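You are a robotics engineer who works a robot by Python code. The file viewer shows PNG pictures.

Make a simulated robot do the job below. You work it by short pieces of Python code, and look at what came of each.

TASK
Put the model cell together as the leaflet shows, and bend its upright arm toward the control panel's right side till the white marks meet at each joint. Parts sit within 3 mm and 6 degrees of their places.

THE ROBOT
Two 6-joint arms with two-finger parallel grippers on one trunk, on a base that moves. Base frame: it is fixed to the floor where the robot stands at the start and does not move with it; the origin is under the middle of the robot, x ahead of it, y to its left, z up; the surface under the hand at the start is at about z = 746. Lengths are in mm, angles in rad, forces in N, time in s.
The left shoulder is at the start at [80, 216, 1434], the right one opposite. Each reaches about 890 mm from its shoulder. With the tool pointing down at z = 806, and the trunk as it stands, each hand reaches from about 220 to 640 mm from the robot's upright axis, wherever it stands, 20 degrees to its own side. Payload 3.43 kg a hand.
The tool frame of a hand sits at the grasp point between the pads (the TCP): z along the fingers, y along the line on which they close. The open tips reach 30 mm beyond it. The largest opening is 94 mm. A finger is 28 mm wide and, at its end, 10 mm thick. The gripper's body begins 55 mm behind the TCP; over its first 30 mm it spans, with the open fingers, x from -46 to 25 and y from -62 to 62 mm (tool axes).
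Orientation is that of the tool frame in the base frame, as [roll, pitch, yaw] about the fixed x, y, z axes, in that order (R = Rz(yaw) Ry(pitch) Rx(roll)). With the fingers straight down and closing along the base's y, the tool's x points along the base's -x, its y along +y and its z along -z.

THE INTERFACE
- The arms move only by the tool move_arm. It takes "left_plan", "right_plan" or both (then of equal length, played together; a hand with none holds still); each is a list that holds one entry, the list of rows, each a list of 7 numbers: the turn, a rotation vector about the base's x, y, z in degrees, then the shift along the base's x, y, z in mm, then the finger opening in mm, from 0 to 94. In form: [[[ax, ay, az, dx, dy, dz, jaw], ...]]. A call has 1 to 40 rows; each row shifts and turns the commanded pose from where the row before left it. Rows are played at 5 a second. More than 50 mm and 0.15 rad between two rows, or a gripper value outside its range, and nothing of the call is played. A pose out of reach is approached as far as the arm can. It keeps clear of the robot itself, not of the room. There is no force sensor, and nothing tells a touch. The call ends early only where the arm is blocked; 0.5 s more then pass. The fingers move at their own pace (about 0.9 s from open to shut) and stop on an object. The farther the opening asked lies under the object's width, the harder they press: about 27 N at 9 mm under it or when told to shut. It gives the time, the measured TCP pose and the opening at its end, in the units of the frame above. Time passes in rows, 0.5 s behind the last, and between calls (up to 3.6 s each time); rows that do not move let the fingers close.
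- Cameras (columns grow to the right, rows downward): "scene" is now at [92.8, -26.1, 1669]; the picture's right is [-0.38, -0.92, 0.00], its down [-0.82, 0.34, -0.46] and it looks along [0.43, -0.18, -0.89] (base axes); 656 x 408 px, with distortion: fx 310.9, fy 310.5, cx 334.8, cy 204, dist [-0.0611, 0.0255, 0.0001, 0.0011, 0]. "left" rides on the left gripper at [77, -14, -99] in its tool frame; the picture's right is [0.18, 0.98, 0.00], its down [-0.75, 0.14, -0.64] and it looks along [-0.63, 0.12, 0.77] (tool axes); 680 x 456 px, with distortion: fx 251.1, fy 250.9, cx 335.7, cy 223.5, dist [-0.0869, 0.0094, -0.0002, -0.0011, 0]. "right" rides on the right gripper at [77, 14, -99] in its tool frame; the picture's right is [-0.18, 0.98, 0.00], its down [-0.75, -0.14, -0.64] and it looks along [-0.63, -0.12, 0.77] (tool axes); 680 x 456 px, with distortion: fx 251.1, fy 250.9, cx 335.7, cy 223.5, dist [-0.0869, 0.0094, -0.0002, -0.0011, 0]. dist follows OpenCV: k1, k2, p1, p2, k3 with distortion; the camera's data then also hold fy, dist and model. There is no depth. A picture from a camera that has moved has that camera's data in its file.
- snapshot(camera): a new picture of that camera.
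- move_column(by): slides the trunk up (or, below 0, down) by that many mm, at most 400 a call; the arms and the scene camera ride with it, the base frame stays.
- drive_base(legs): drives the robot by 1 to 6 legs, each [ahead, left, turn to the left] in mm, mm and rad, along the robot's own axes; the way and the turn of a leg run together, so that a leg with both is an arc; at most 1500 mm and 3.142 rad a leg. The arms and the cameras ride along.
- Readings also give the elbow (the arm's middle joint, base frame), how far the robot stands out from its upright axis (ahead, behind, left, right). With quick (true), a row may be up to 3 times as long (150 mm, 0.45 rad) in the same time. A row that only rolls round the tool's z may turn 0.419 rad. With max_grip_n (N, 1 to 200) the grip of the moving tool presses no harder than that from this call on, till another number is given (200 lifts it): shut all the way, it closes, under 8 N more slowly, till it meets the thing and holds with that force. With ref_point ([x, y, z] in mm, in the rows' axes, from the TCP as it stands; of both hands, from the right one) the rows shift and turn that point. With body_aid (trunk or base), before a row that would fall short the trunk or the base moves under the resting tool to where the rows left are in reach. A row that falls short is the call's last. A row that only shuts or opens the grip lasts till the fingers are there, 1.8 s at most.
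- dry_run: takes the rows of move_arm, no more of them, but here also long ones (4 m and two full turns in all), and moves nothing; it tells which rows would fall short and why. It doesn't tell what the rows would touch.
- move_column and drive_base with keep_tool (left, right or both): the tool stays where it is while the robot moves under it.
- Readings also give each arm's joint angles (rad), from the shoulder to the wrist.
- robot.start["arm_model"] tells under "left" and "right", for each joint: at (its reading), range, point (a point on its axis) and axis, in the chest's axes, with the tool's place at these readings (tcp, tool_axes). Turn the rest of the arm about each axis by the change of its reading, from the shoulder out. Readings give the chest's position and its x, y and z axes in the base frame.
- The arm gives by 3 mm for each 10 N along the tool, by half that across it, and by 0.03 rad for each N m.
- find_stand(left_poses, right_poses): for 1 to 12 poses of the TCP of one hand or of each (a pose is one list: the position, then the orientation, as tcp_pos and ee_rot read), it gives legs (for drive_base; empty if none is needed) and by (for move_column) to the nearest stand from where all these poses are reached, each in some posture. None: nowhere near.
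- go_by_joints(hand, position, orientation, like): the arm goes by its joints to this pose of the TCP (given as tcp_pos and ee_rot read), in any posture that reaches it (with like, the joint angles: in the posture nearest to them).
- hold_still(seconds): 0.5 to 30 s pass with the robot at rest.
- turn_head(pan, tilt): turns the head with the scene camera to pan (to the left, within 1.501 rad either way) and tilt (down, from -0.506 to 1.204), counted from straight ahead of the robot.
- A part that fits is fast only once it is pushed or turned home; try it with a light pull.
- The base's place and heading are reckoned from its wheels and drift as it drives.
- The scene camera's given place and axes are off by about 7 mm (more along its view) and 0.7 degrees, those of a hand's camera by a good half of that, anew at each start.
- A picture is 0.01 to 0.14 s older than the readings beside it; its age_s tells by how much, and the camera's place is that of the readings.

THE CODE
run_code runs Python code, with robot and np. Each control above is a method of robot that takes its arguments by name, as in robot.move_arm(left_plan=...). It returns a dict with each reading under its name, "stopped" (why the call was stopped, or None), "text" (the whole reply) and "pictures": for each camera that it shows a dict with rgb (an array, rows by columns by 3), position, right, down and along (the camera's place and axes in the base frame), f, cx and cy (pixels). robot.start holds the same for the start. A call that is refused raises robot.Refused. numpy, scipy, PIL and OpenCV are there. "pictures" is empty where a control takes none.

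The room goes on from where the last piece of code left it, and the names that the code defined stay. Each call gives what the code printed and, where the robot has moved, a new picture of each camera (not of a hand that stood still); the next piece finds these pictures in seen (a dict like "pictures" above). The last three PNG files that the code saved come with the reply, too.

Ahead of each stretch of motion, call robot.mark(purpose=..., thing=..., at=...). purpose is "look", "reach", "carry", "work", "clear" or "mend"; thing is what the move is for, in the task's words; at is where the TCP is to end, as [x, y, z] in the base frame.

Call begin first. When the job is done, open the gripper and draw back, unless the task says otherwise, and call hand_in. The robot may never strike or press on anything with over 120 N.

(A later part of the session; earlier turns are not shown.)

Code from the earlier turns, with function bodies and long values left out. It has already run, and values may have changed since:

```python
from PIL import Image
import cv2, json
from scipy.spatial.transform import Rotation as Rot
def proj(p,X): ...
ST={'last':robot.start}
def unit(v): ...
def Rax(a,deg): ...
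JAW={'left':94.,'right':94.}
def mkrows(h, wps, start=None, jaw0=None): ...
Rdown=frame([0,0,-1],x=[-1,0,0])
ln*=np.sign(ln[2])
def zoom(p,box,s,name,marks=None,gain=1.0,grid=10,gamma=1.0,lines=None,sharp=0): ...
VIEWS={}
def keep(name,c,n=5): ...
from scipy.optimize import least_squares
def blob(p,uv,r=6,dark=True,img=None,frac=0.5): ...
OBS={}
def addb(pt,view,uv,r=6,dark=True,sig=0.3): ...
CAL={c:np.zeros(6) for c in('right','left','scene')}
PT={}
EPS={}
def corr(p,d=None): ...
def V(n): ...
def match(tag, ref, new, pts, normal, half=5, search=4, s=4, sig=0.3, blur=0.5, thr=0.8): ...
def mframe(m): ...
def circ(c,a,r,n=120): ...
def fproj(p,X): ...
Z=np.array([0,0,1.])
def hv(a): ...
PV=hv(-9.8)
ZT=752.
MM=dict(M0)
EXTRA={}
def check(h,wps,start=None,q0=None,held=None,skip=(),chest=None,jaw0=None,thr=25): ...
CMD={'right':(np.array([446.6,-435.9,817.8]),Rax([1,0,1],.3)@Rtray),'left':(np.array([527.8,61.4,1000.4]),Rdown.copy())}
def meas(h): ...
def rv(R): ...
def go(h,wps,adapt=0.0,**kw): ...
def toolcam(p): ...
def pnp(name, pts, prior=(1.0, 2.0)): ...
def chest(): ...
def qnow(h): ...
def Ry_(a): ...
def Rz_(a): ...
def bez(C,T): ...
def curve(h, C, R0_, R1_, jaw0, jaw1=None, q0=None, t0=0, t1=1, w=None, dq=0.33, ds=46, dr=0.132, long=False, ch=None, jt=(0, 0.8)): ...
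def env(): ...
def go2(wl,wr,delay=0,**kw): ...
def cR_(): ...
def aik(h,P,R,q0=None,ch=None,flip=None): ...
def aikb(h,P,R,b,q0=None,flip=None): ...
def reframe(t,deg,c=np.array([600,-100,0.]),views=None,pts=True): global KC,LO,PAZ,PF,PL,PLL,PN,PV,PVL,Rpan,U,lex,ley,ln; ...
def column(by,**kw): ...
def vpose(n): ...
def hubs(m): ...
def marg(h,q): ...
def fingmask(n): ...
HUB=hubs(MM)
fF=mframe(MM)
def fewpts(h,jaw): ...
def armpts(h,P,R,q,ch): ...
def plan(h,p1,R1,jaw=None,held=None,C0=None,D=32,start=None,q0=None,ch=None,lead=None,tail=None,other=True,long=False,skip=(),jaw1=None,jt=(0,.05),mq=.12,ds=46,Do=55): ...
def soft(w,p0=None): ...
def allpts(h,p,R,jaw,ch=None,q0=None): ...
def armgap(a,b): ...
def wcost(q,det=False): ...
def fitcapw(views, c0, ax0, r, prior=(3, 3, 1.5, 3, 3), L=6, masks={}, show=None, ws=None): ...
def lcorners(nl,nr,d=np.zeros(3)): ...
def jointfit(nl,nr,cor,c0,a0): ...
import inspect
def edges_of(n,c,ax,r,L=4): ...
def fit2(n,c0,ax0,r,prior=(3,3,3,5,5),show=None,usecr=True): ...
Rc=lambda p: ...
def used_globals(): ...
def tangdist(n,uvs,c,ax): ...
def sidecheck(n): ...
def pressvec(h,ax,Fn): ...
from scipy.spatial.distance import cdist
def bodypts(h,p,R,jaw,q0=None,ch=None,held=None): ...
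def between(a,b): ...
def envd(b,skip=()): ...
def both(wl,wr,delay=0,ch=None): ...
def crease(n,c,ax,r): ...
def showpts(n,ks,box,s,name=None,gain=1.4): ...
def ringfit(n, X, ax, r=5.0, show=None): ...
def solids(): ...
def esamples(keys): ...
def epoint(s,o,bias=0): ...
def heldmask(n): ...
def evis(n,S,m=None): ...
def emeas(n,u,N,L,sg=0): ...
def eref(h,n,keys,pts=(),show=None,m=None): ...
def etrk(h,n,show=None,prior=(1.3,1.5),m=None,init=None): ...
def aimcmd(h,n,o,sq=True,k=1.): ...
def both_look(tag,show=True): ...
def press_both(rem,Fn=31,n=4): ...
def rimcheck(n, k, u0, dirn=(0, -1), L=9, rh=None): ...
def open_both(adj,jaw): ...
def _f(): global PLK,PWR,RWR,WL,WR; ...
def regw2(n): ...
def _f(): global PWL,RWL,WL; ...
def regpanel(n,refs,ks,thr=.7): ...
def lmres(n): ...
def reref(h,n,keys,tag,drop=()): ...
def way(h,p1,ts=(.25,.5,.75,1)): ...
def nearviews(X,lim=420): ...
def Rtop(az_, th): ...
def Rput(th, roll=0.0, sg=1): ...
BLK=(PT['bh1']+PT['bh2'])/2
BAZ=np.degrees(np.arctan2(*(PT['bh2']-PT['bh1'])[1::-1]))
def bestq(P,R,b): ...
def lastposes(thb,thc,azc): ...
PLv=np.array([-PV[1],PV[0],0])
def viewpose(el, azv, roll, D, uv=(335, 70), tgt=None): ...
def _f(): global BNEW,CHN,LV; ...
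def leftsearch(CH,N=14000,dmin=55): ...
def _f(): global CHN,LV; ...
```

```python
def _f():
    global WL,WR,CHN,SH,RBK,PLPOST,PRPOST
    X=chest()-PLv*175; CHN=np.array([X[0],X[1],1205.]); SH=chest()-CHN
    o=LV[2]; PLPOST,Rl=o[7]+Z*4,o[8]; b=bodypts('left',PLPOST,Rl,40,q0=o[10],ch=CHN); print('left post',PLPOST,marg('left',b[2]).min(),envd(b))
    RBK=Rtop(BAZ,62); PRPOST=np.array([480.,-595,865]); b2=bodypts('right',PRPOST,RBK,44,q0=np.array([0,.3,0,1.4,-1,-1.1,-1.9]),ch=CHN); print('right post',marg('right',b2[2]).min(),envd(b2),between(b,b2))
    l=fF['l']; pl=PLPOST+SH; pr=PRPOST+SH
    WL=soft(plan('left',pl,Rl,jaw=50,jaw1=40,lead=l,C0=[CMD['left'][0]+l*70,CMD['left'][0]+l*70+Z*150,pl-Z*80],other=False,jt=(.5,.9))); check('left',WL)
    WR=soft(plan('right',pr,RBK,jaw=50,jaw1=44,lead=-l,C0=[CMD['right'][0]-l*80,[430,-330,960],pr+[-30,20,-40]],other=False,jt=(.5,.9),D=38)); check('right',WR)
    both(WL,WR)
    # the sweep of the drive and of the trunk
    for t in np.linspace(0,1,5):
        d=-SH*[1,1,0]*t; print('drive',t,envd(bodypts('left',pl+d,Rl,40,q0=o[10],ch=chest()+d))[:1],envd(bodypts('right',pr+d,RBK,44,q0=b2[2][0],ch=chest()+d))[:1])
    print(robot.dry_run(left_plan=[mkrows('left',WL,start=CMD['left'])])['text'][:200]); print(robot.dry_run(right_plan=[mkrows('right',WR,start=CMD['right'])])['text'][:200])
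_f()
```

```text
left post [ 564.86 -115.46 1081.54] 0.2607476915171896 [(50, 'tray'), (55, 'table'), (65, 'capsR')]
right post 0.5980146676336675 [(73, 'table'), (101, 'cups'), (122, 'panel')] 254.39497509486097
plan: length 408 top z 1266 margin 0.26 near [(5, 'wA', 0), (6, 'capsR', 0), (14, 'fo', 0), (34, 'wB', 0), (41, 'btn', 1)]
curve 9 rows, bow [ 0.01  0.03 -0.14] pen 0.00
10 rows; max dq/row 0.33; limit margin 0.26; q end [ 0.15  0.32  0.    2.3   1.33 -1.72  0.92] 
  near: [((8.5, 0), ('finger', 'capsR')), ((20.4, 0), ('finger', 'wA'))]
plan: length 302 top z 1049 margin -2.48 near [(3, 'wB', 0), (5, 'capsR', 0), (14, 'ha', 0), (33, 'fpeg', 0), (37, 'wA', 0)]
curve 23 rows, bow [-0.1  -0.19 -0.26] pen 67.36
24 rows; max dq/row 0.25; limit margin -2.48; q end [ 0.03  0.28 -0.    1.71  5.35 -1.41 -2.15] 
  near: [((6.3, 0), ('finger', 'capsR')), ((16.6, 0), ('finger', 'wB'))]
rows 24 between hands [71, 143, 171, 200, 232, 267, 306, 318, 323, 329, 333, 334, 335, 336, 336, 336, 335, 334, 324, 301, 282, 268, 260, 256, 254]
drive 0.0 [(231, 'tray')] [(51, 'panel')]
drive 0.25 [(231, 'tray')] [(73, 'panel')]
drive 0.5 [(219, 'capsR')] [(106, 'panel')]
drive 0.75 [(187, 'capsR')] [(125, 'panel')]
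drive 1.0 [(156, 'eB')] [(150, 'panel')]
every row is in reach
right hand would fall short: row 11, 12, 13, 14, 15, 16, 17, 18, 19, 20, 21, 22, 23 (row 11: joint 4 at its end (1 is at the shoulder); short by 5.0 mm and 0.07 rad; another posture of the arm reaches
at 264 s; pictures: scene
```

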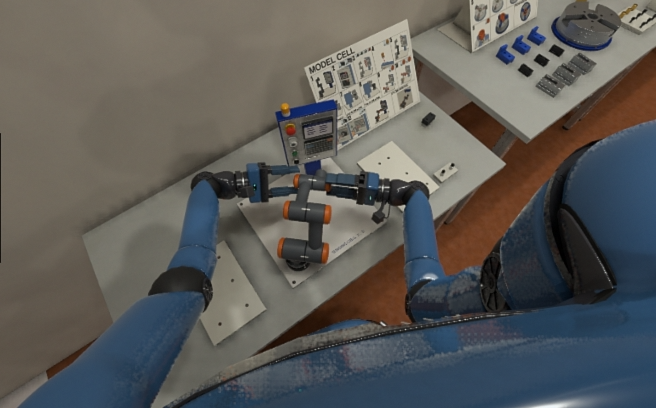

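```python
def afk(h,q,ch=None):
    ch=chest() if ch is None else ch; Rb=cR_(); s=1 if h=='right' else -1; q=np.atleast_2d(q); a=-s*q[:,0]; up=q[:,1]+.1019; fo=q[:,1]+q[:,3]; f2=fo-.116; u=np.stack([np.cos(a),np.sin(a),0*a],1)
    W=np.array([79.7,-215.6*s,.2])+(364.2*np.sin(up)+319.8*np.sin(f2))[:,None]*u-(364.2*np.cos(up)+319.8*np.cos(f2))[:,None]*Z
    R=Rz_(a)@Ry_(-fo)@Rz_(-s*q[:,4])@Ry_(-q[:,5])@Rz_(-s*q[:,6])@Rdown
    return (W+205*R[:,:,2])@Rb.T+ch,Rb@R
def jplan(h,p1,R1,start=None,q0=None,ch=None,held=None,jaw=None,jaw1=None,jt=(.2,.8),lead=None,tail=None,D=35,mq=.12,other=False,Do=55,skip=(),via=None,dq=.33,ds=46,qend=None,slope=.45):
    ch=chest() if ch is None else ch; p0,R0_=start or CMD[h]; jaw=JAW[h] if jaw is None else jaw; jaw1=jaw if jaw1 is None else jaw1
    qa=aik(h,p0,R0_,qnow(h) if q0 is None else q0,ch)[0]; qb=aik(h,p1,R1,np.array([0,0,0,1,0,-1,-1.5 if h=='right' else 0]) if qend is None else qend,ch)[0]; J=[0,1,3,4,5,6]
    X=fewpts(h,max(jaw,jaw1)); X=X if held is None else np.vstack([X,np.c_[held,np.zeros(len(held))]])
    E={k:v for k,v in env().items() if k not in('wall','post','peg','base')+tuple(skip)}
    if other is not False:
        o='left' if h=='right' else 'right'; po,Ro=CMD[o] if other is True else other; Y,ry,_=bodypts(o,po,Ro,JAW[o],ch=ch); Y=np.vstack([Y[:-11:3],Y[-11:]]); ry=np.r_[ry[:-11:3],ry[-11:]]; E['other']=lambda Q:(cdist(Q,Y)-ry).min(1)-(Do-D)
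    T=np.linspace(0,1,30); C0=np.array([qa+(qb-qa)*t for t in(.15,.5,.85)])
    if via is not None: C0[1]+=via
    def dirq(p,R,q,d): return (aik(h,p+unit(d)*5,R,q,ch)[0]-q)/5
    def un(x):
        C=C0.copy(); C[:,J]+=x[:18].reshape(3,6)*.3
        if lead is not None: C[0]=qa+dirq(p0,R0_,qa,lead)*(45*np.exp(.5*x[0]))
        if tail is not None: C[2]=qb+dirq(p1,R1,qb,-tail)*(45*np.exp(.5*x[12]))
        return [qa,*C,qb]
    def ev(x,T=T):
        q=bez(un(x),T); P,R=afk(h,q,ch); A,ra=armpts(h,P,R,q,ch); Q=np.concatenate([np.einsum('nij,kj->nki',R,X[:,:3])+P[:,None],A],1); r=np.r_[X[:,3],ra]
        return q,P,R,np.stack([(fn(Q.reshape(-1,3)).reshape(len(T),-1)-r).min(1) for fn in E.values()],1),marg(h,q)
    def res(x):
        q,P,R,d,m=ev(x); need=np.minimum(D,np.minimum(d[0]+slope*np.linalg.norm(P-p0,axis=1)[:,None],d[-1]+slope*np.linalg.norm(P-p1,axis=1)[:,None])); mn=np.minimum(mq,np.minimum(m[0]+T[:,None]*.5,m[-1]+(1-T)[:,None]*.5))
        return np.r_[np.maximum(need-d,0).ravel()*.8,np.maximum(mn-m,0).ravel()*120,np.maximum(.45-np.abs(q[:,5]),0)*30,np.diff(P,axis=0).ravel()/22,Rot.from_matrix(R[1:]@R[:-1].transpose(0,2,1)).as_rotvec().ravel()/.1,np.diff(q,axis=0).ravel()/.2,np.diff(P,2,axis=0).ravel()/7,x*.05]
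    s=least_squares(res,np.zeros(18),max_nfev=35,ftol=2e-3); TT=np.linspace(0,1,120); q,P,R,d,m=ev(s.x,TT)
    c=np.stack([np.abs(np.diff(q,axis=0)).max(1)/dq,np.linalg.norm(np.diff(P,axis=0),axis=1)/ds,Rot.from_matrix(R[1:]@R[:-1].transpose(0,2,1)).magnitude()/.13],1).max(1); c=np.r_[0,np.cumsum(c)]; n=int(np.ceil(c[-1]))
    Pq,Rq=afk(h,bez(un(s.x),np.interp(c[-1]*np.arange(1,n+1)/n,c,TT)),ch); Pq[-1],Rq[-1]=p1,R1
    print('jplan %d rows, length %.0f, z %.0f..%.0f, margin %.2f, min|q6| %.2f'%(n,np.linalg.norm(np.diff(P,axis=0),axis=1).sum(),P[:,2].min(),P[:,2].max(),m.min(),np.abs(q[:,5]).min()),'near',sorted((round(float(d[:,i].min())),k,round(float(TT[d[:,i].argmin()]),2)) for i,k in enumerate(E))[:6],'q end',qb)
    return [(Pq[i],Rq[i],jaw+(jaw1-jaw)*float(np.clip(((i+1)/n-jt[0])/(jt[1]-jt[0]),0,1)),50) for i in range(n)]
def _f():
    global WR
    q=aik('right',*CMD['right'],qnow('right')); P,R=afk('right',q); print(P-CMD['right'][0],rv(R[0]@CMD['right'][1].T))
    l=fF['l']; p0,R0_=CMD['right']
    WR=[(p0-l*14,R0_,50,50)]+soft(jplan('right',PRPOST+SH,RBK,start=(p0-l*14,R0_),jaw=50,jaw1=44,lead=-l,D=40)); check('right',WR)
    print(np.array([w[0] for w in WR]).round()[::2]); both(WL,WR)
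    print(robot.dry_run(right_plan=[mkrows('right',WR,start=CMD['right'])])['text'][:300])
_f()
```

```text
[[ 0. -0.  0.]] [0. 0. 0.]
jplan 28 rows, length 281, z 920..1049, margin 0.12, min|q6| 1.41 near [(5, 'capsR', 0.0), (14, 'wB', 0.0), (24, 'ha', 0.0), (40, 'fpeg', 0.0), (48, 'panel', 0.93), (51, 'wA', 0.0)] q end [ 0.03  0.28 -0.    1.71 -0.94 -1.41 -2.15]
30 rows; max dq/row 0.10; limit margin 0.12; q end [ 0.03  0.28 -0.    1.71 -0.94 -1.41 -2.15] 
  near: [((4.6, 0), ('finger', 'capsR')), ((7.6, 0), ('finger', 'wB')), ((18.4, 0), ('finger', 'ha'))]
[[ 492. -206.  920.]
 [ 478. -228.  922.]
 [ 479. -241.  922.]
 [ 481. -256.  921.]
 [ 484. -272.  922.]
 [ 487. -291.  924.]
 [ 490. -310.  929.]
 [ 494. -329.  937.]
 [ 499. -347.  948.]
 [ 502. -362.  961.]
 [ 505. -375.  976.]
 [ 506. -386.  991.]
 [ 507. -397. 1007.]
 [ 509. -409. 1026.]
 [ 510. -420. 1045.]]
rows 30 between hands [71, 123, 158, 177, 202, 234, 272, 315, 356, 361, 364, 364, 364, 363, 362, 359, 351, 341, 331, 322, 311, 300, 291, 281, 272, 265, 260, 256, 254, 254, 254]
every row is in reach
at 264 s; pictures: scene
```

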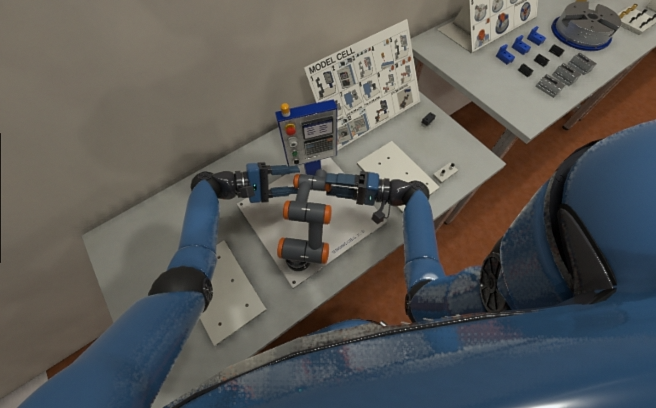

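```python
def _f():
    global WR
    l=fF['l']; p0,R0_=CMD['right']
    WR=[(p0-l*22,R0_,50,50)]+soft(jplan('right',PRPOST+SH,RBK,start=(p0-l*22,R0_),jaw=50,jaw1=44,lead=-l,D=40)); check('right',WR)
    assert 'every row' in robot.dry_run(right_plan=[mkrows('right',WR,start=CMD['right'])])['text']
    robot.mark(purpose='clear',thing='model with all six caps on; turn the right hand toward the tool block',at=[float(x) for x in PRPOST+SH])
    go2(WL,WR); keep('LD0','left',4); keep('RD0','right',4); keep('SD0','scene',6)
_f()
```

```text
jplan 28 rows, length 277, z 914..1049, margin 0.12, min|q6| 1.41 near [(9, 'capsR', 0.0), (22, 'wB', 0.0), (30, 'ha', 0.0), (46, 'fpeg', 0.0), (50, 'panel', 0.96), (59, 'wA', 0.0)] q end [ 0.03  0.28 -0.    1.71 -0.94 -1.41 -2.15]
30 rows; max dq/row 0.10; limit margin 0.12; q end [ 0.03  0.28 -0.    1.71 -0.94 -1.41 -2.15] 
  near: [((4.6, 0), ('finger', 'capsR')), ((11.4, 0), ('finger', 'wB')), ((21.4, 0), ('finger', 'ha'))]
left at [ 596.02   57.93 1264.92] err [ 0.84  1.04 -0.81] rot err [-0.02  0.08  0.29] gap 39.7 q [0.15, 0.319, 0.0, 2.304, 1.326, -1.712, 0.92]
right at [ 511.16 -422.91 1051.94] err [ 0.84 -0.26  2.74] rot err [ 0.45  0.12 -0.16] gap 44.4 q [0.037, 0.281, 0.0, 1.716, -0.93, -1.421, -2.162]
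t 270.0 None [135.6, 183.3, 1389.2]
at 270 s; pictures: scene, right, left
```

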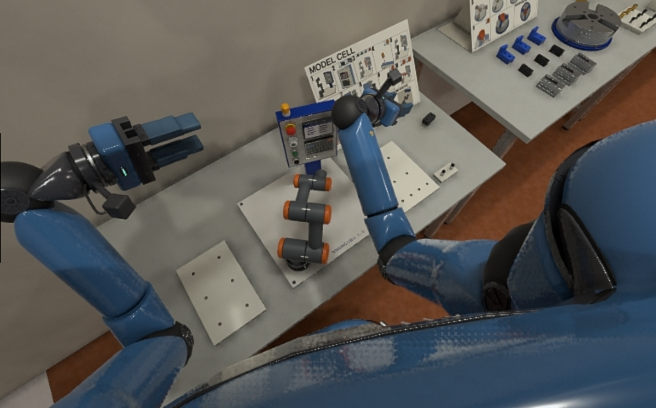

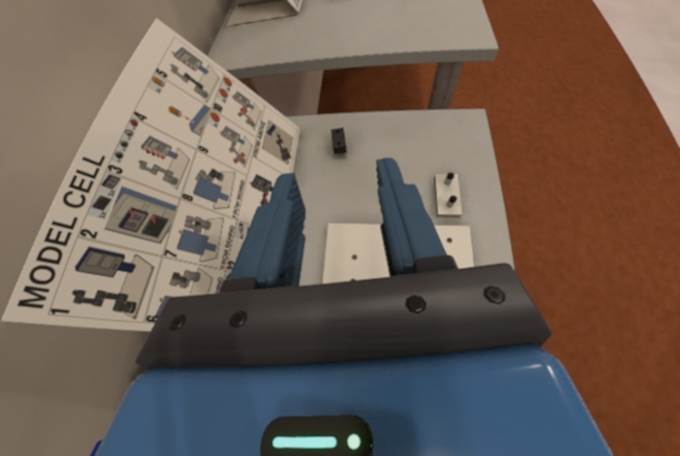

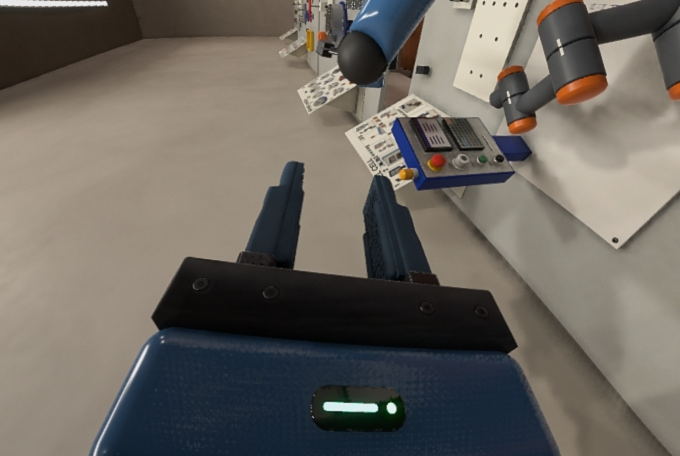

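```python
def _f():
    global CH_before
    d=cR_().T@(-PLv*175); print(d); c0=chest(); R0_=cR_(); CH_before=(c0,R0_)
    robot.mark(purpose='reach',thing='tool block (shift the base to reach it)',at=[float(x) for x in PRPOST])
    r=robot.drive_base(legs=[[float(d[0]),float(d[1]),0.]]); ST['last']=r; print(r['stopped'],r['time_s'],r['robot x, y, heading'],chest())
    T=cR_()@R0_.T
    for h in CMD: CMD[h]=(chest()+T@(CMD[h][0]-c0),T@CMD[h][1]); pm,Rm=meas(h); print(h,pm,pm-CMD[h][0],rv(Rm@CMD[h][1].T))
    keep('LD1','left',5); keep('RD1','right',5); keep('SD1','scene',6)
_f()
KS=[k for k in PT if k in('ms0','ms3','mk91','mk05','pFL','pFR','pNL','pNR','wtop','bh1','bh2','cNL','cFL','cNR','cFR','ts1','ts2','th1','th2','tFR','tNR')]
Image.fromarray(np.vstack([showpts(n,KS,(0,0,680,280),2,gain=1.1) for n in('LD1','RD1')])).save('a.png')
```

```text
[  43.68 -169.46    0.  ]
None 271.7 [105.1, 17.0, -0.424] [ 107.6   18.4 1389.2]
right [ 482.4  -588.13 1052.7 ] [-0.41 -0.88  3.5 ] [ 0.19  0.09 -0.19]
left [ 567.81 -107.27 1265.21] [ 0.52  0.36 -0.53] [-0.15  0.21  0.37]
at 272 s; pictures: scene, right, left, a.png
```

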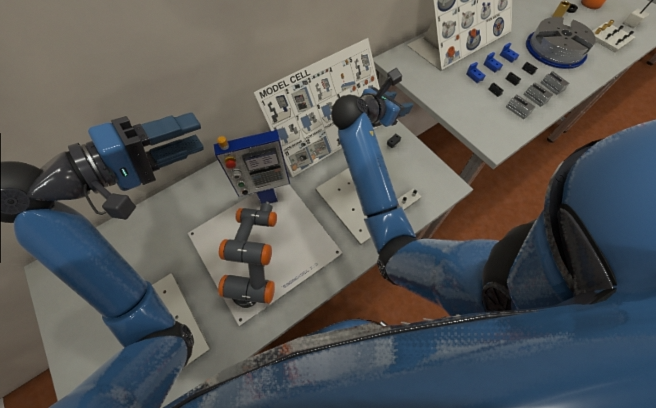

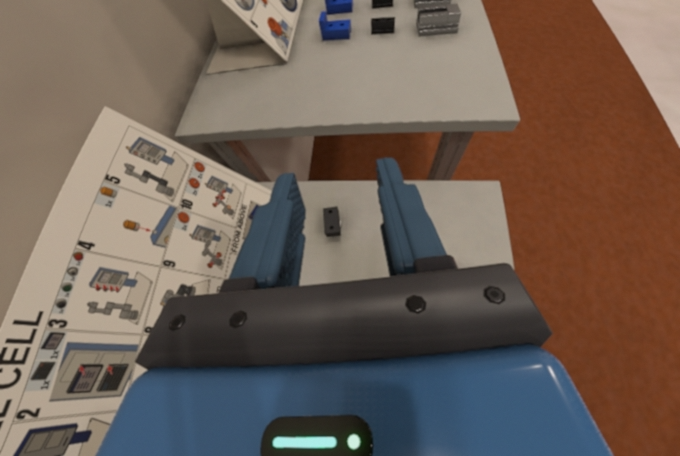

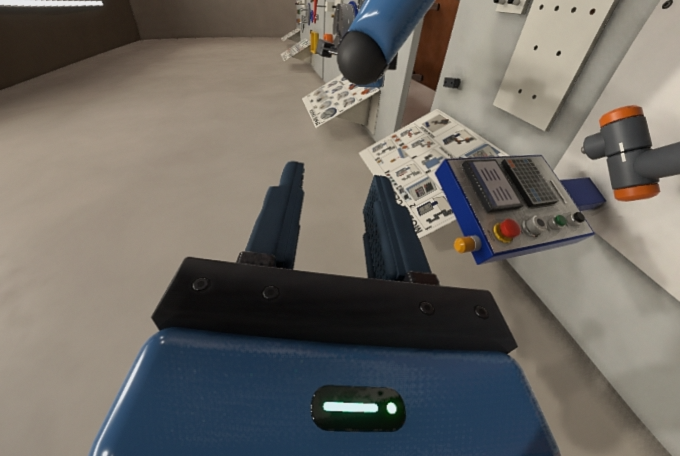

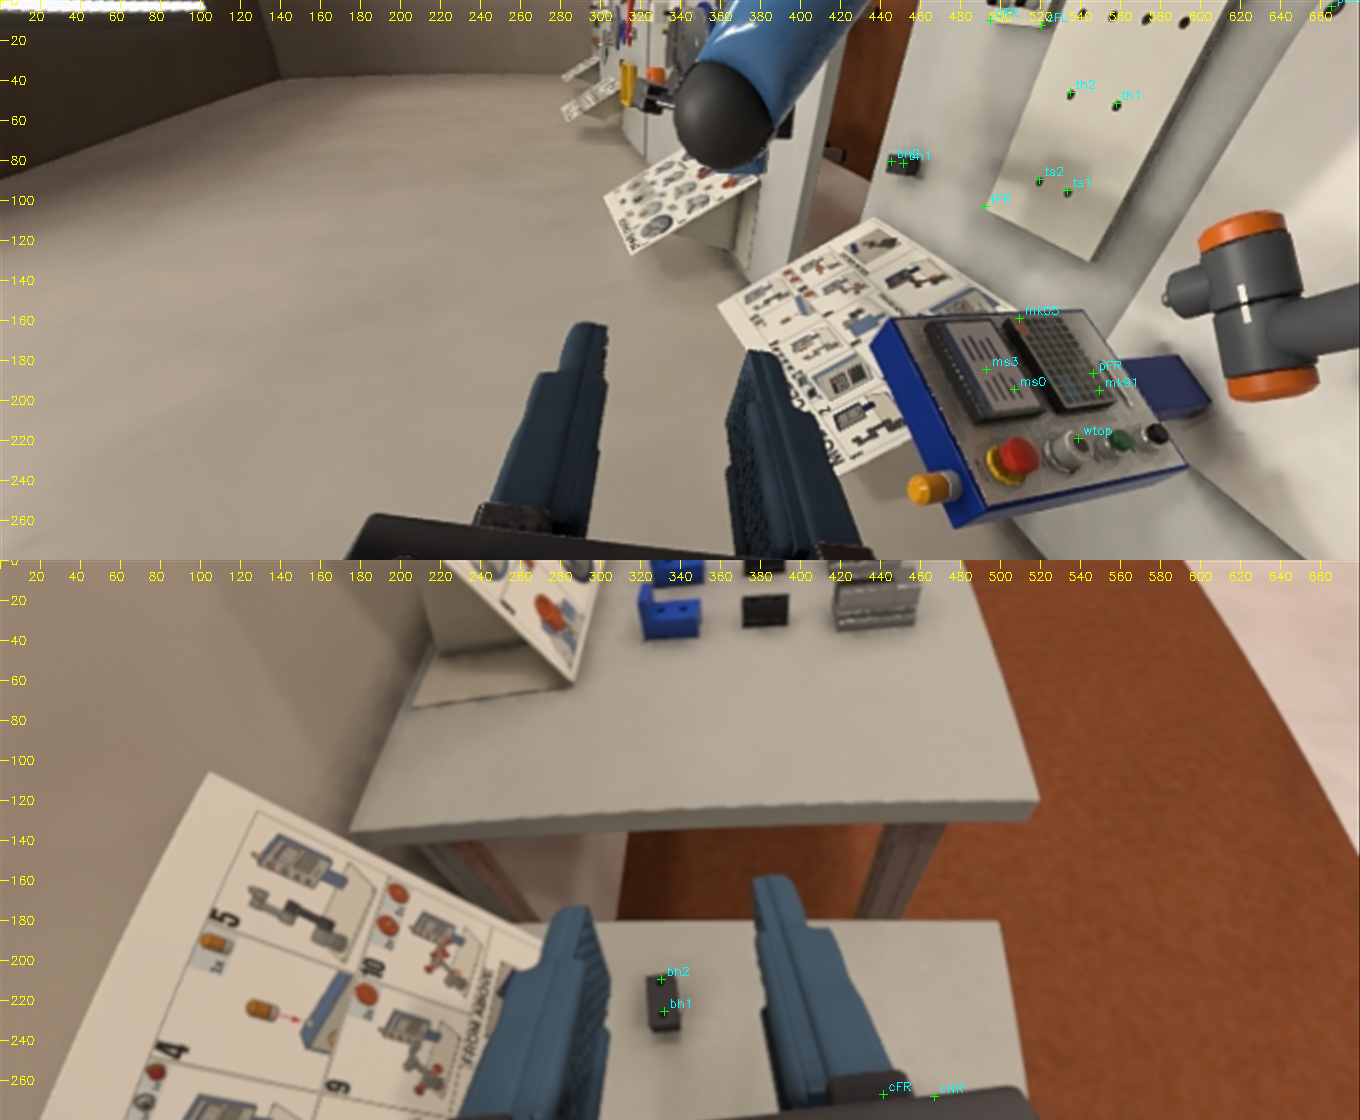

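```python
def _f():
    ch=chest()-Z*184
    for h,q0 in(('left',None),('right',None)): print(h,envd(bodypts(h,CMD[h][0]-Z*184,CMD[h][1],JAW[h],ch=ch)))
    column(-184); keep('LD2','left',6); keep('RD2','right',6); keep('SD2','scene',8)
_f()
Image.fromarray(np.vstack([showpts(n,KS,(0,0,680,280),2,gain=1.1) for n in('LD2','RD2')])).save('a.png')
```

```text
left [(49, 'tray'), (55, 'table'), (70, 'capsR')]
right [(73, 'table'), (104, 'cups'), (115, 'panel')]
right at [ 481.54 -591.56  868.57] err [-1.27 -4.32  3.37] [ 0.4   0.03 -0.28]
left at [ 566.57 -111.27 1080.74] err [-0.71 -3.63 -0.99] [-0.1   0.21  0.29]
chest [ 106.4   14.7 1205.4] None 274.5
at 274 s; pictures: scene, right, left, a.png
```

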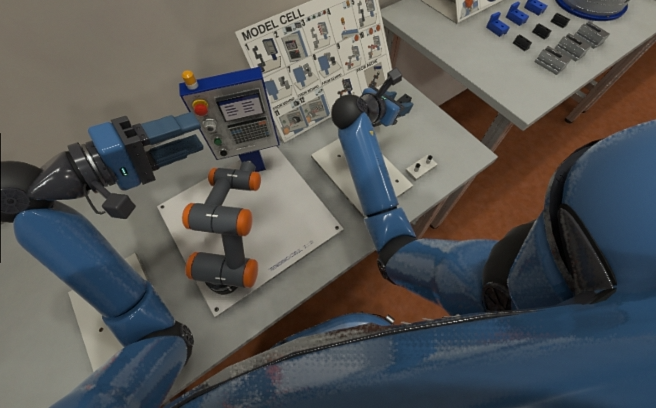

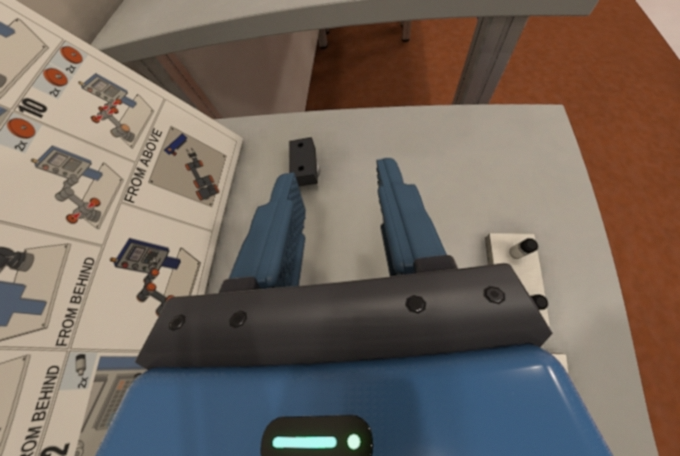

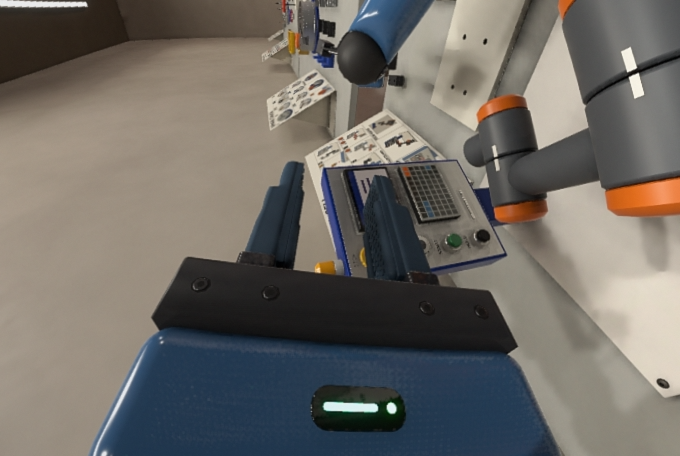

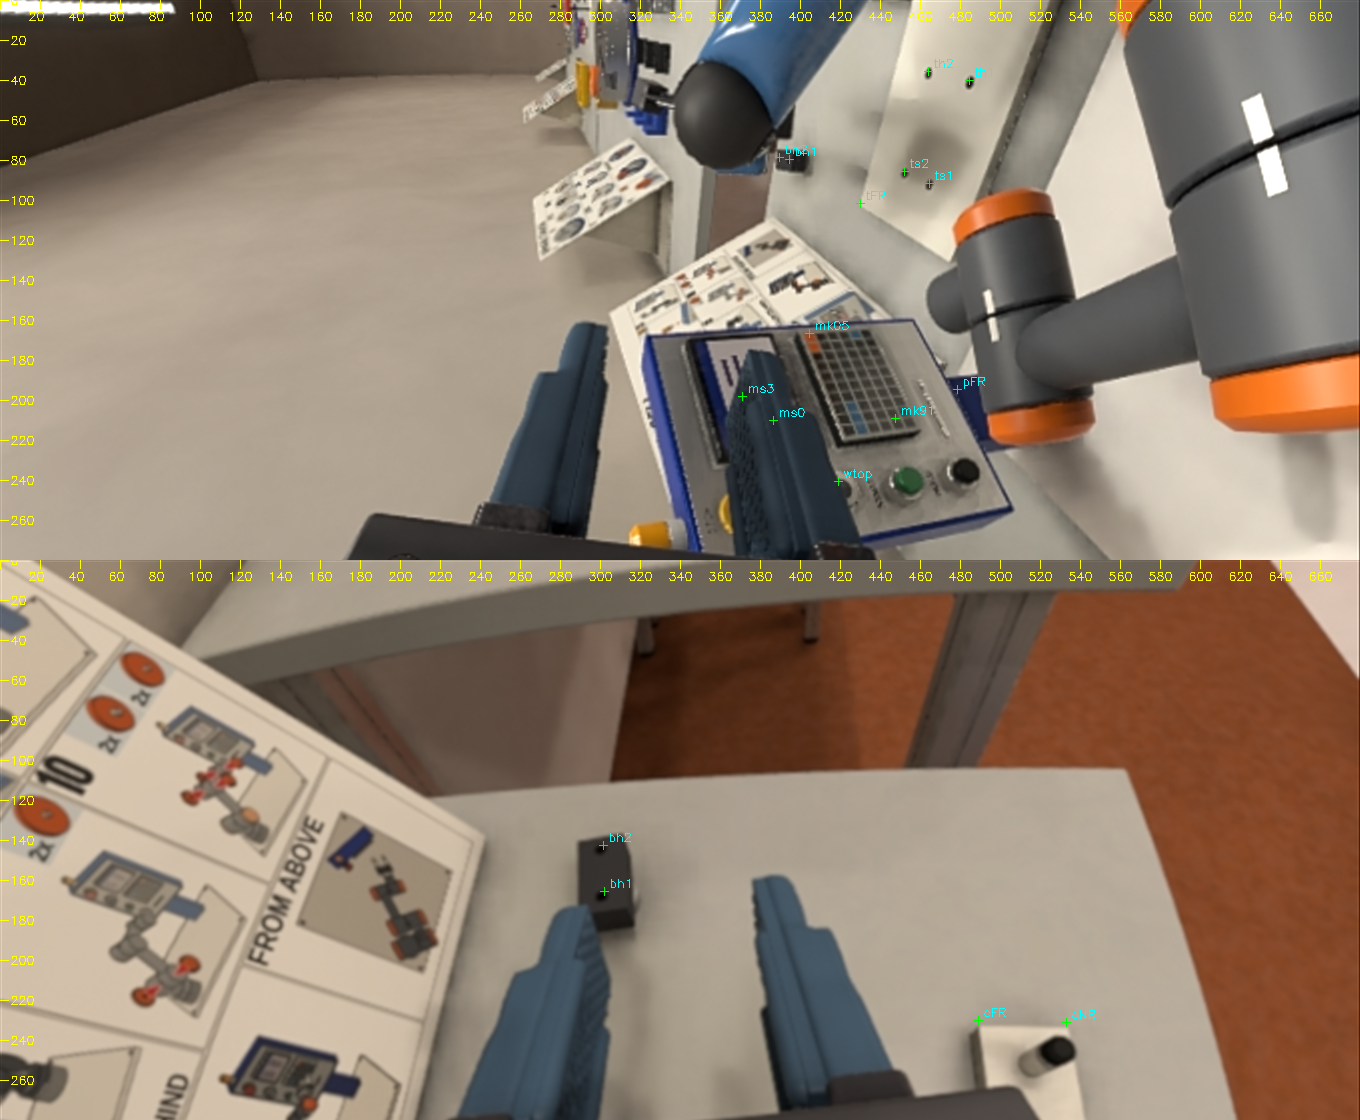

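```python
def regleaf(n,refs=('R2','R1','R0','B1'),N=22):
    v=V(n); m=fingmask(n); ks=[]
    for k in PT:
        if k[:2] not in('lf',) or len(OBS[k])<5: continue
        d=PT[k]-v['position']
        if d@v['along']<.45*np.linalg.norm(d): continue
        u=proj(v,PT[k])[0]; r=14*251/np.linalg.norm(d)
        if u.min()>r+4 and u[0]<676-r and all(m(u+o*r) for o in np.array([[1,1],[1,-1],[-1,1],[-1,-1]])): ks.append(k)
    for k in ks[::max(1,len(ks)//N)]:
        match('',[r for r in refs if r in OBS[k]][0] if any(r in OBS[k] for r in refs) else list(OBS[k])[0],n,[k],ln,half=11,search=7,s=2,blur=1.1,thr=.8)
def _f():
    for n in('RD0','RD1','RD2'): regleaf(n)
    PK=[k for k in PT if k[:2] in('mk','ms')]
    for n in('LD1','LD2'):
        regpanel(n,('LN2','LN1','L1','G5','W5','R14','R13'),PK,thr=.7)
        for k in('ts1','ts2','th1','th2'): addb(k,n,proj(V(n),PT[k])[0]+[0,1],r=3.5)
    addb('pNR','LD1',(667,3.5),r=3); OBS['pNR'].pop('LD1')
    for n in('RD0','RD1','RD2','LD1','LD2'):
        R_=np.array([OBS[k][n][0]-proj(V(n),PT[k])[0] for k in OBS if n in OBS[k] and k in PT]); print(n,len(R_),R_.mean(0),R_.std(0))
    for n in('SD0','SD1','SD2'):
        d={k:blob(VIEWS[n],proj(V(n),PT[k])[0],3)-proj(V(n),PT[k])[0] for k in('pNL','pNR','pFL')}; print(n,d)
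_f()
```

```text
no lf574_430 0.75633675
no mk01 0.6080327
no mk03 0.88655394
no mk05 0.9009494
no mk21 0.84432167
no mk23 0.87908447
no mk25 0.8604797
no mk51 0.4905475
no mk55 0.8848675
no mk75 0.8069945
no mk91 0.83884937
no mk93 0.8939236
no mk95 0.74748075
no ms0 0.8449609
no ms1 0.5836799
no ms2 0.7736419
no ms3 0.9258787
no ms4 0.83270717
no ms6 0.83243424
no mk01 0.61311156
no mk03 0.96954066
no mk05 0.9443546
no mk21 0.86795795
no mk23 0.93474954
no mk25 0.9567382
no mk51 0.9033417
no mk53 0.8938992
no mk55 0.90822124
no mk71 0.93474656
no mk73 0.9118265
no mk75 0.9054754
no mk91 0.9624429
no mk93 0.9382327
no mk95 0.91412383
moved pNR LD1 (667, 3.5) [665.2    3.96]
RD0 41 [-1.33 -0.65] [0.23 0.16]
RD1 12 [-1.5   2.49] [0.17 0.43]
RD2 23 [-2.99  2.63] [0.39 0.54]
LD1 8 [-0.56  0.22] [0.91 1.55]
LD2 4 [0.11 0.98] [0.06 0.12]
SD0 {'pNL': array([-0.2 ,  0.06]), 'pNR': array([-3.03,  2.88]), 'pFL': array([-0.22, -0.02])}
SD1 {'pNL': array([-1.54,  0.77]), 'pNR': array([-1.32,  0.7 ]), 'pFL': array([-1.35,  0.57])}
SD2 {'pNL': array([-1.5 ,  1.12]), 'pNR': array([-1.2 ,  0.85]), 'pFL': array([-1.5,  0.7])}
at 274 s; pictures: none, as the robot has not moved
```

```python
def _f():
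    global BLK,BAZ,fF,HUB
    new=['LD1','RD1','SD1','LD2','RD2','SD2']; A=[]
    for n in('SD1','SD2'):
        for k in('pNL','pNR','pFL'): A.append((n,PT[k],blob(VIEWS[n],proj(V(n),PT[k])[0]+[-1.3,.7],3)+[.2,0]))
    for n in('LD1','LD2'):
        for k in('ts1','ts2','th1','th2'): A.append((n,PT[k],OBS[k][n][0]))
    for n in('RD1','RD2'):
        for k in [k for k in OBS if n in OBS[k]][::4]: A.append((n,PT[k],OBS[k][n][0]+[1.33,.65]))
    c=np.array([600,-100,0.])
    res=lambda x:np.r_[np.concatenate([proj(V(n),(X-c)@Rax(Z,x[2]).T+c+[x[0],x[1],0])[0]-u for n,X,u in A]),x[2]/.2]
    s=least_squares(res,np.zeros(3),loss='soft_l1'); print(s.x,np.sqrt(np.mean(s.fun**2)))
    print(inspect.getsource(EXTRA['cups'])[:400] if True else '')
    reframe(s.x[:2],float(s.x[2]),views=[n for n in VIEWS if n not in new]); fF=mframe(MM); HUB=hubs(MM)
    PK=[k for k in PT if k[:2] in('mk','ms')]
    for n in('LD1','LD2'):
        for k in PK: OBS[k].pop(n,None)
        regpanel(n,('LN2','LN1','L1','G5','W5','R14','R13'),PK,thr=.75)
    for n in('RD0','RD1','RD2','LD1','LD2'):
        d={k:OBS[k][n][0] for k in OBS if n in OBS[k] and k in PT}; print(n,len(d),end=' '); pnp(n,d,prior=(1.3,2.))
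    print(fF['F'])
try: _f()
except Exception as e:
    import traceback; traceback.print_exc()
```

```text
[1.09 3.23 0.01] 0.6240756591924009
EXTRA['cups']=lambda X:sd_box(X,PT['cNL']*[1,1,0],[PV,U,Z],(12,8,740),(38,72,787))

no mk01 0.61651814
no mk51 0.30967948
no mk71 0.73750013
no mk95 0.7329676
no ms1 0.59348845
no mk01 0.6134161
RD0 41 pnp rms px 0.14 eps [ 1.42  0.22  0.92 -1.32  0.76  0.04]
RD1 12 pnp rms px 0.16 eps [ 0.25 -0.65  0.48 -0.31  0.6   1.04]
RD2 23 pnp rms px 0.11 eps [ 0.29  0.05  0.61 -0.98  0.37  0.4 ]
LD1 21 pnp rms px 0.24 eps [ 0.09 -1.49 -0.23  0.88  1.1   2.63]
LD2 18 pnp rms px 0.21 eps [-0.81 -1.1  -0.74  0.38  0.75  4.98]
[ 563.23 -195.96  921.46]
at 274 s; pictures: none, as the robot has not moved
```

```python
BK=dict(L=48.,W=24.,H=30.,h0=8.,hs=15.1,rb=14.4,rh=2.6)
def blockframe(c,az_): return np.array(c,float),np.array([hv(az_),hv(az_+90),Z]).T   # origin: centre of the round base's foot; x long side, z toward the holes
def boxedges(g):
    x,y,z0,z1=g['L']/2,g['W']/2,g['h0'],g['H']; E=[]
    ex,ey,ez=np.eye(3)
    for sy in(1,-1):
        for z,nz in((z0,-ez),(z1,ez)): E.append((np.array([-x,sy*y,z]),np.array([x,sy*y,z]),sy*ey,nz))
    for sx in(1,-1):
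        for z,nz in((z0,-ez),(z1,ez)): E.append((np.array([sx*x,-y,z]),np.array([sx*x,y,z]),sx*ex,nz))
        for sy in(1,-1): E.append((np.array([sx*x,sy*y,z0]),np.array([sx*x,sy*y,z1]),sx*ex,sy*ey))
    return E
def blocklines(v,c,R,g):
    o=R.T@(v['position']-c); L=[]
    for a,b,n1,n2 in boxedges(g):
        if (o-a)@n1>0 or (o-a)@n2>0: L.append(fproj(v,np.linspace(a,b,5)@R.T+c))
    for s in(1,-1): L.append(fproj(v,circ(np.array([s*g['hs'],0,g['H']]),Z,g['rh'],24)@R.T+c))
    for z in(0,g['h0']): L.append(fproj(v,circ(np.array([0,0,z]),Z,g['rb'],40)@R.T+c))
    return L
def blockshow(n,c,R,g,v=None,px=420,marks=None,lines=True,gain=1.8):
    v=v or V(n); X=c+R[:,2]*17; u=proj(v,X)[0]; r=38*251/np.linalg.norm(X-v['position'])/max(.55,unit(X-v['position'])@v['along'])
    return cv2.resize(zoom(VIEWS[n],(u[0]-r,u[1]-r,u[0]+r,u[1]+r),px/2/r,None,gain=gain,gamma=.75,grid=20,lines=blocklines(v,c,R,g) if lines else None,marks=marks),(px,px))
def grid6(ims,name,k=3):
    ims=list(ims)
    while len(ims)%k: ims.append(ims[0]*0)
    Image.fromarray(np.vstack([np.hstack(ims[i:i+k]) for i in range(0,len(ims),k)])).save(name)
def _f():
    c,R=blockframe(((PT['bh1']+PT['bh2'])/2)*[1,1,0]+Z*ZT,BAZ); print(c,ZT)
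    grid6([blockshow(n,c,R,BK) for n in('RD2','RD1','RD0','R15','R0','R3')],'a.png'); grid6([blockshow(n,c,R,BK,lines=False) for n in('RD2','RD1','RD0','R15','R4','LD2')],'b.png')
_f()
```

```text
[ 523.51 -710.12  752.  ] 752.0
at 274 s; pictures: a.png, b.png
```

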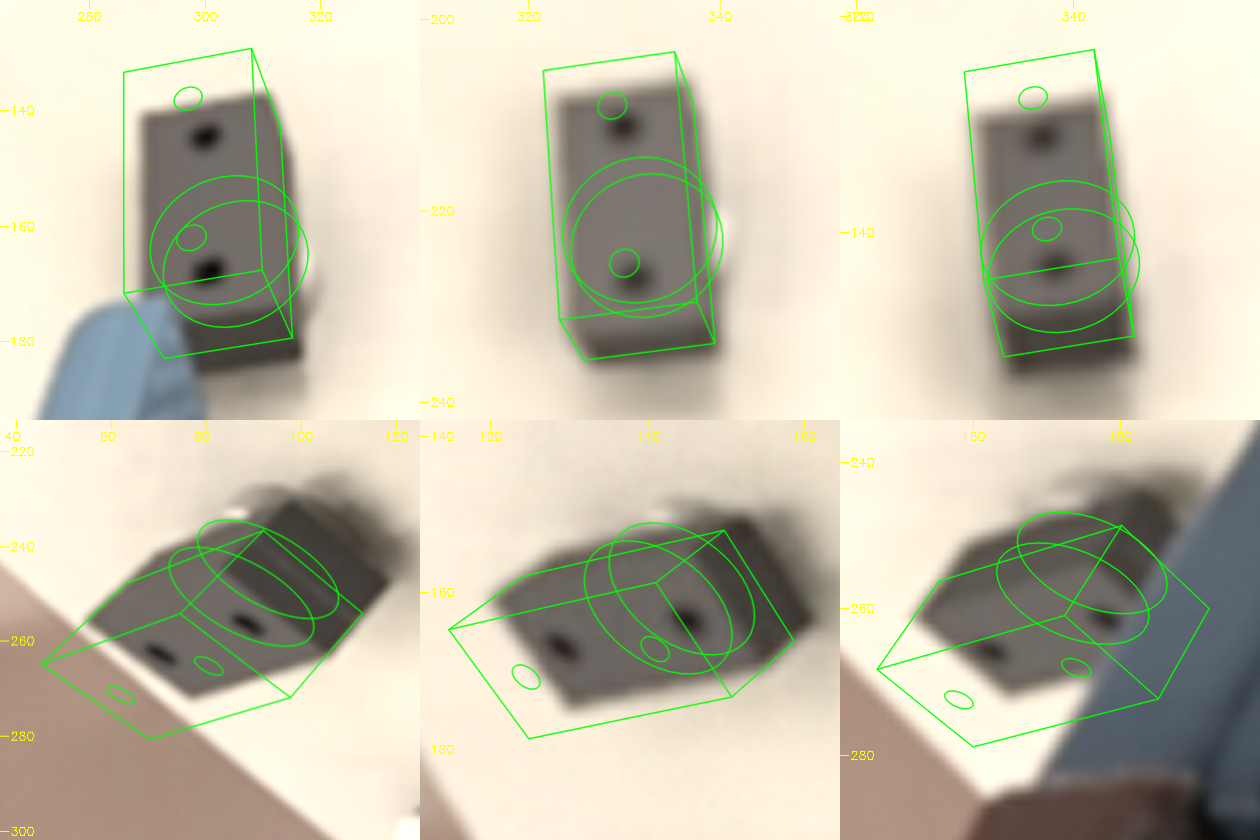

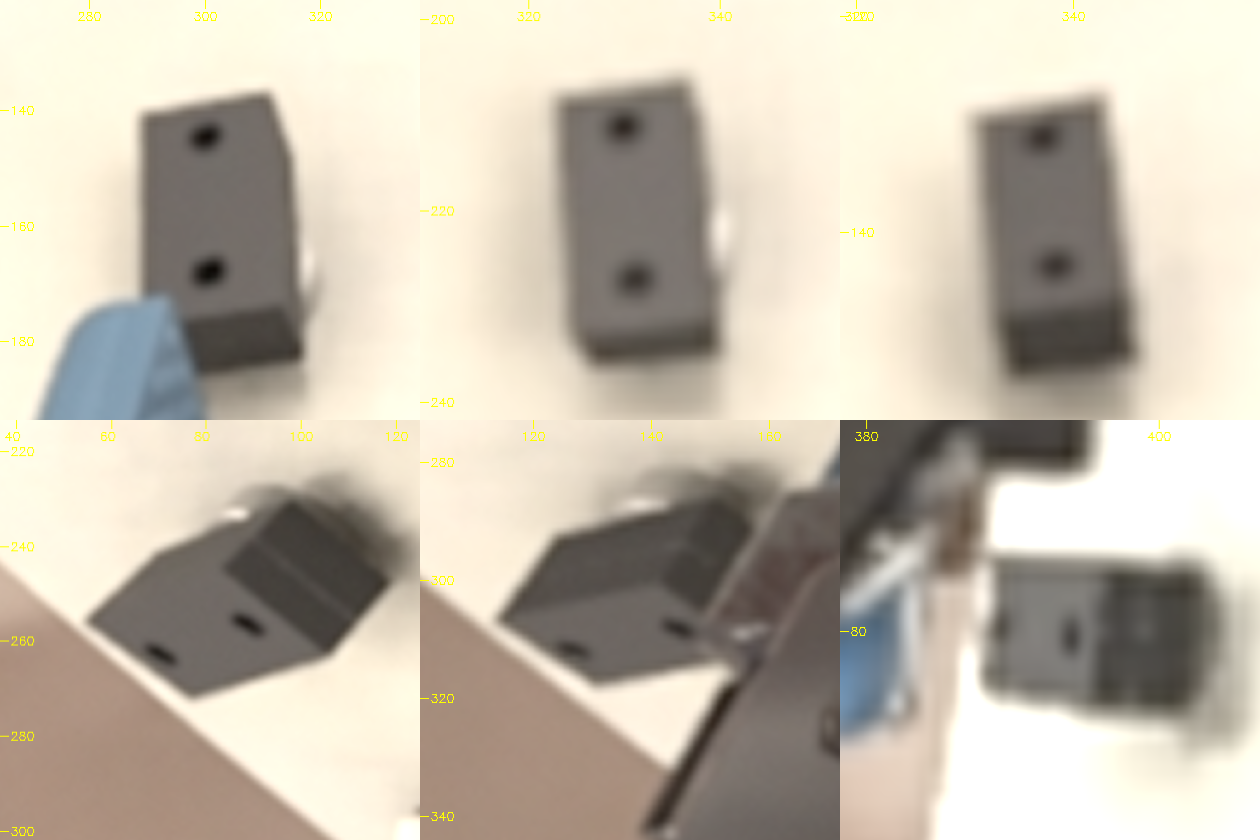

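```python
TZ=741.2
def blockobs(n,v,c,R,g,L=2.5,m=None,sil_only=False,minc=7):
    # edge points: (edge index, fraction, pixel, normal, weight) and hole centres
    o=R.T@(v['position']-c); out=[]; m=m or (lambda u:True)
    for i,(a,b,n1,n2) in enumerate(boxedges(g)):
        f1,f2=(o-a)@n1>0,(o-a)@n2>0
        if not(f1 or f2) or (sil_only and f1 and f2): continue
        ln_=np.linalg.norm(np.diff(fproj(v,np.array([a,b])@R.T+c),axis=0)); k=int(ln_/2.2)
        for t in (np.arange(k)+.5)/max(k,1):
            if min(t,1-t)*ln_<2.5: continue
            X=a+(b-a)*t; u,u2=fproj(v,np.array([X,X+unit(b-a)*.3])@R.T+c); T=unit(u2-u); N=np.array([T[1],-T[0]])
            if not(m(u+N*3) and m(u-N*3)): continue
            e=emeas(n,u,N,L)
            if e is not None and e[2]>minc: out.append((i,t,u+N*e[0],N,1. if not(f1 and f2) else .6))
    H=[]
    if o[2]>g['H']+20:
        for s in(1,-1):
            X=c+R@np.array([s*g['hs'],0,g['H']]); u=proj(v,X)[0]; r=max(3.2,5.2*251/np.linalg.norm(X-v['position']))
            if all(m(u+x*r*.8) for x in np.array([[1,0],[-1,0],[0,1],[0,-1]])): H.append((s,blob(VIEWS[n],u,r)))
    return out,H
def blockres(v,c,R,g,ob):
    E=boxedges(g); out,H=ob; r=[]
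    if out:
        X=np.array([E[i][0]+(E[i][1]-E[i][0])*t for i,t,*_ in out]); U_=np.array([o[2] for o in out]); N=np.array([o[3] for o in out]); w=np.array([o[4] for o in out]); r.append(((fproj(v,X@R.T+c)-U_)*N).sum(1)*w/.45)
    for s,u in H: r.append((proj(v,c+R@np.array([s*g['hs'],0,g['H']]))[0]-u)/.15)
    return np.concatenate(r)
def vmask(n):
    return fingmask(n) if 'st' in VIEWS[n] else (lambda u:True)
def fitblock(views,c0,az0,keys=('L','W','H','h0','hs'),its=(3,1.8),vs=.5):
    global BK
    x=np.r_[c0[:2],az0,[BK[k] for k in keys],np.zeros(2*len(views))]; nk=3+len(keys)
    def un(x): return (*blockframe([x[0],x[1],TZ],x[2]),{**BK,**dict(zip(keys,x[3:nk]))})
    vv=lambda x,i,n:corr(VIEWS[n],CAL[VIEWS[n]['cam']]+EPS.get(n,np.zeros(6))+np.r_[x[nk+2*i:nk+2*i+2],0,0,0,0])
    for L in its:
        ob={n:blockobs(n,vv(x,i,n),*un(x),L=L,m=vmask(n)) for i,n in enumerate(views)}
        s=least_squares(lambda x:np.r_[np.concatenate([blockres(vv(x,i,n),*un(x),ob[n]) for i,n in enumerate(views)]),x[nk:]/vs],x,loss='cauchy',f_scale=1.2); x=s.x
    c,R,g=un(x); print('block',c,'az %.2f'%x[2],{k:round(float(g[k]),2) for k in keys},'view shifts',x[nk:].round(1),'median r',np.median(np.abs(s.fun)).round(2)); BK={k:float(v) for k,v in g.items()}
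    return c,x[2],[blockshow(n,c,R,g,v=vv(x,i,n),marks=[o[2] for o in ob[n][0]][::2]) for i,n in enumerate(views)]
def _f():
    global BC,BAZ
    BC,BAZ,ims=fitblock(['RD2','RD1','RD0','R15','R0'],(PT['bh1']+PT['bh2'])/2,BAZ,its=(3,2,1.5)); grid6(ims,'a.png')
_f()
```

```text
Traceback (most recent call last):
  File "code267", line 35, in fitblock
    ob={n:blockobs(n,vv(x,i,n),*un(x),L=L,m=vmask(n)) for i,n in enumerate(views)}
          ~~~~~~~~^^^^^^^^^^^^^^^^^^^^^^^^^^^^^^^^^^^
  File "code267", line 13, in blockobs
    e=emeas(n,u,N,L)
  File "code220", line 39, in emeas
    t,Sx=prof(n,u,N,L+2,1.); Y=Sx@Yw; g=Y[4:]-Y[:-4]; tt=t[2:-2]; ok=np.abs(tt)<=L; gg=np.abs(g) if sg==0 else g*sg; i=np.argmax(np.where(ok,gg,-1e9))
         ~~~~^^^^^^^^^^^^^^
  File "code167", line 6, in prof
    P=(np.array(u,float)+t[:,None]*d+o*nn).astype(np.float32); S=S+cv2.remap(VIEWS[n]['rgbf'],P[None,:,0],P[None,:,1],cv2.INTER_CUBIC)[0]/5
                                                                             ~~~~~~~~^^^^^^^^
KeyError: 'rgbf'
at 274 s; pictures: none, as the robot has not moved
```

```python
for n_ in VIEWS:
    if 'rgbf' not in VIEWS[n_]: VIEWS[n_]['rgbf']=VIEWS[n_]['rgb'].astype(np.float32)
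_f()
```

```text
block [ 523.55 -710.52  741.2 ] az -90.67 {'L': 47.31, 'W': 25.2, 'H': 29.51, 'h0': 9.37, 'hs': 14.91} view shifts [ 0.  -0.1 -0.1  0.3 -0.   0.2 -0.1 -0.2 -0.2  0.2] median r 0.26
at 274 s; pictures: a.png
```

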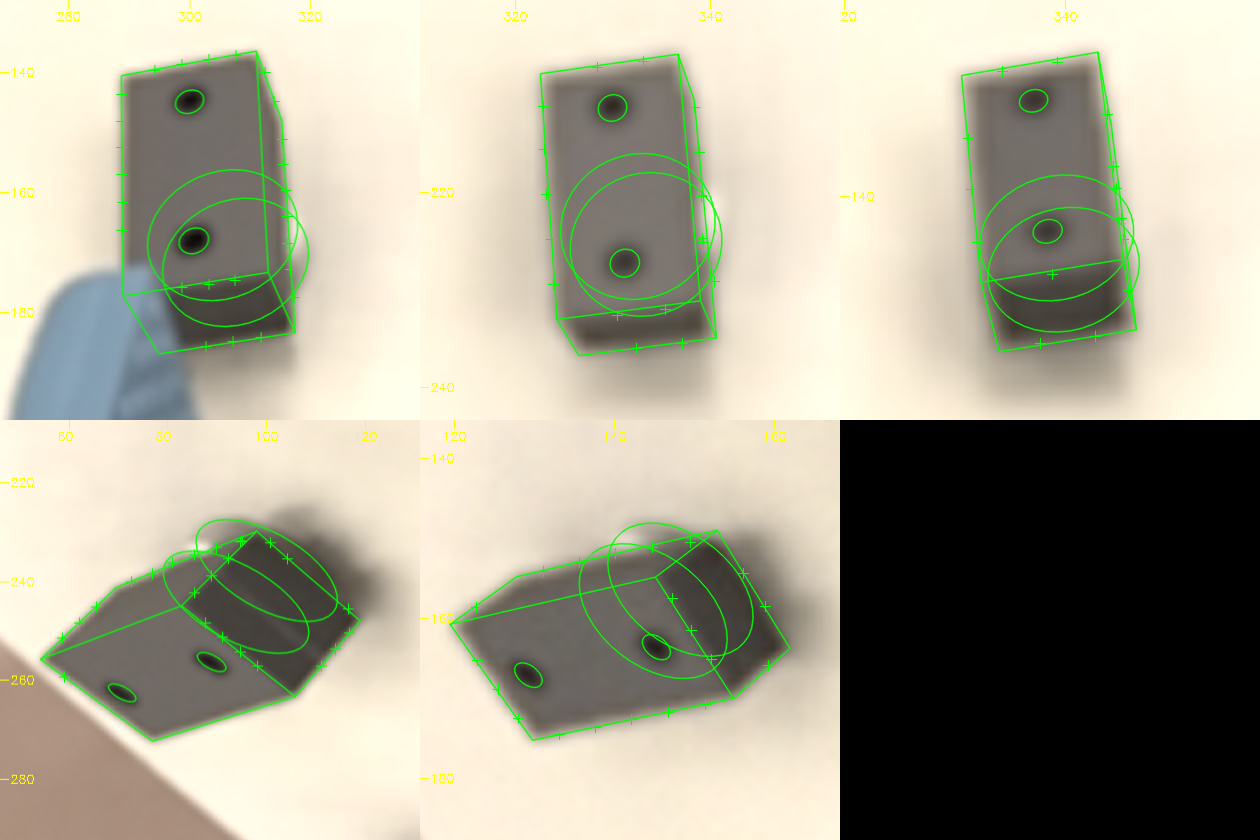

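```python
def _f():
    global PBK,RBK,WR
    RBK=Rtop(BAZ,62); PBK=BC+hv(BAZ)*13+Z*24.2-RBK[:,2]*30-RBK[:,1]*1.2
    p,Rt=vpose('RD2'); pc,Rc_0=CMD['right']; print('cmd-true',pc-p,rv(Rc_0@Rt.T))
    dirn=unit(RBK[:,2]-Z*.6); tg=PBK-dirn*38+(pc-p)*[1,1,.7]; Rcm=RBK@(Rt.T@Rc_0)
    WR=soft(curve('right',[pc,pc+(tg-pc)*.4+[8,0,5],tg-dirn*25,tg],Rc_0,Rcm,44,44,w=np.zeros(3),ds=30)); check('right',WR)
    robot.mark(purpose='reach',thing='black tool block',at=[float(x) for x in PBK])
    go('right',WR); keep('RK1','right',6); regleaf('RK1'); pnp('RK1',{k:OBS[k]['RK1'][0] for k in OBS if 'RK1' in OBS[k] and k in PT},prior=(1.3,2.))
_f()
def _f():
    global BC,BAZ
    BC,BAZ,ims=fitblock(['RK1','RD2','RD1','RD0','R15','R0'],BC,BAZ,its=(2.5,1.5)); grid6(ims,'a.png')
_f()
```

```text
cmd-true [ 0.86  4.84 -3.62] [-0.45 -0.08  0.3 ]
curve 4 rows, bow [0. 0. 0.] pen 0.00
5 rows; max dq/row 0.13; limit margin 0.62; q end [ 0.13  0.46 -0.    1.23 -0.97 -1.16 -1.96] 
  near: []
right at [ 525.34 -671.79  808.8 ] err [-0.71 -3.78  2.54] rot err [ 0.56  0.05 -0.2 ] gap 44.4 q [0.14, 0.469, 0.0, 1.237, -0.956, -1.161, -1.977] t 275.9 chest z 1205.4
pnp rms px 0.95 eps [ 1.74 -1.22 -0.4   0.85 -0.64 -0.05]
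block [ 523.29 -709.49  741.2 ] az -90.67 {'L': 47.18, 'W': 25.34, 'H': 30.65, 'h0': 10.65, 'hs': 14.84} view shifts [-0.2  0.4  0.  -0.  -0.   0.8  0.1  0.2 -0.6  0.2 -0.2  0.3] median r 0.29
at 276 s; pictures: scene, right, a.png
```

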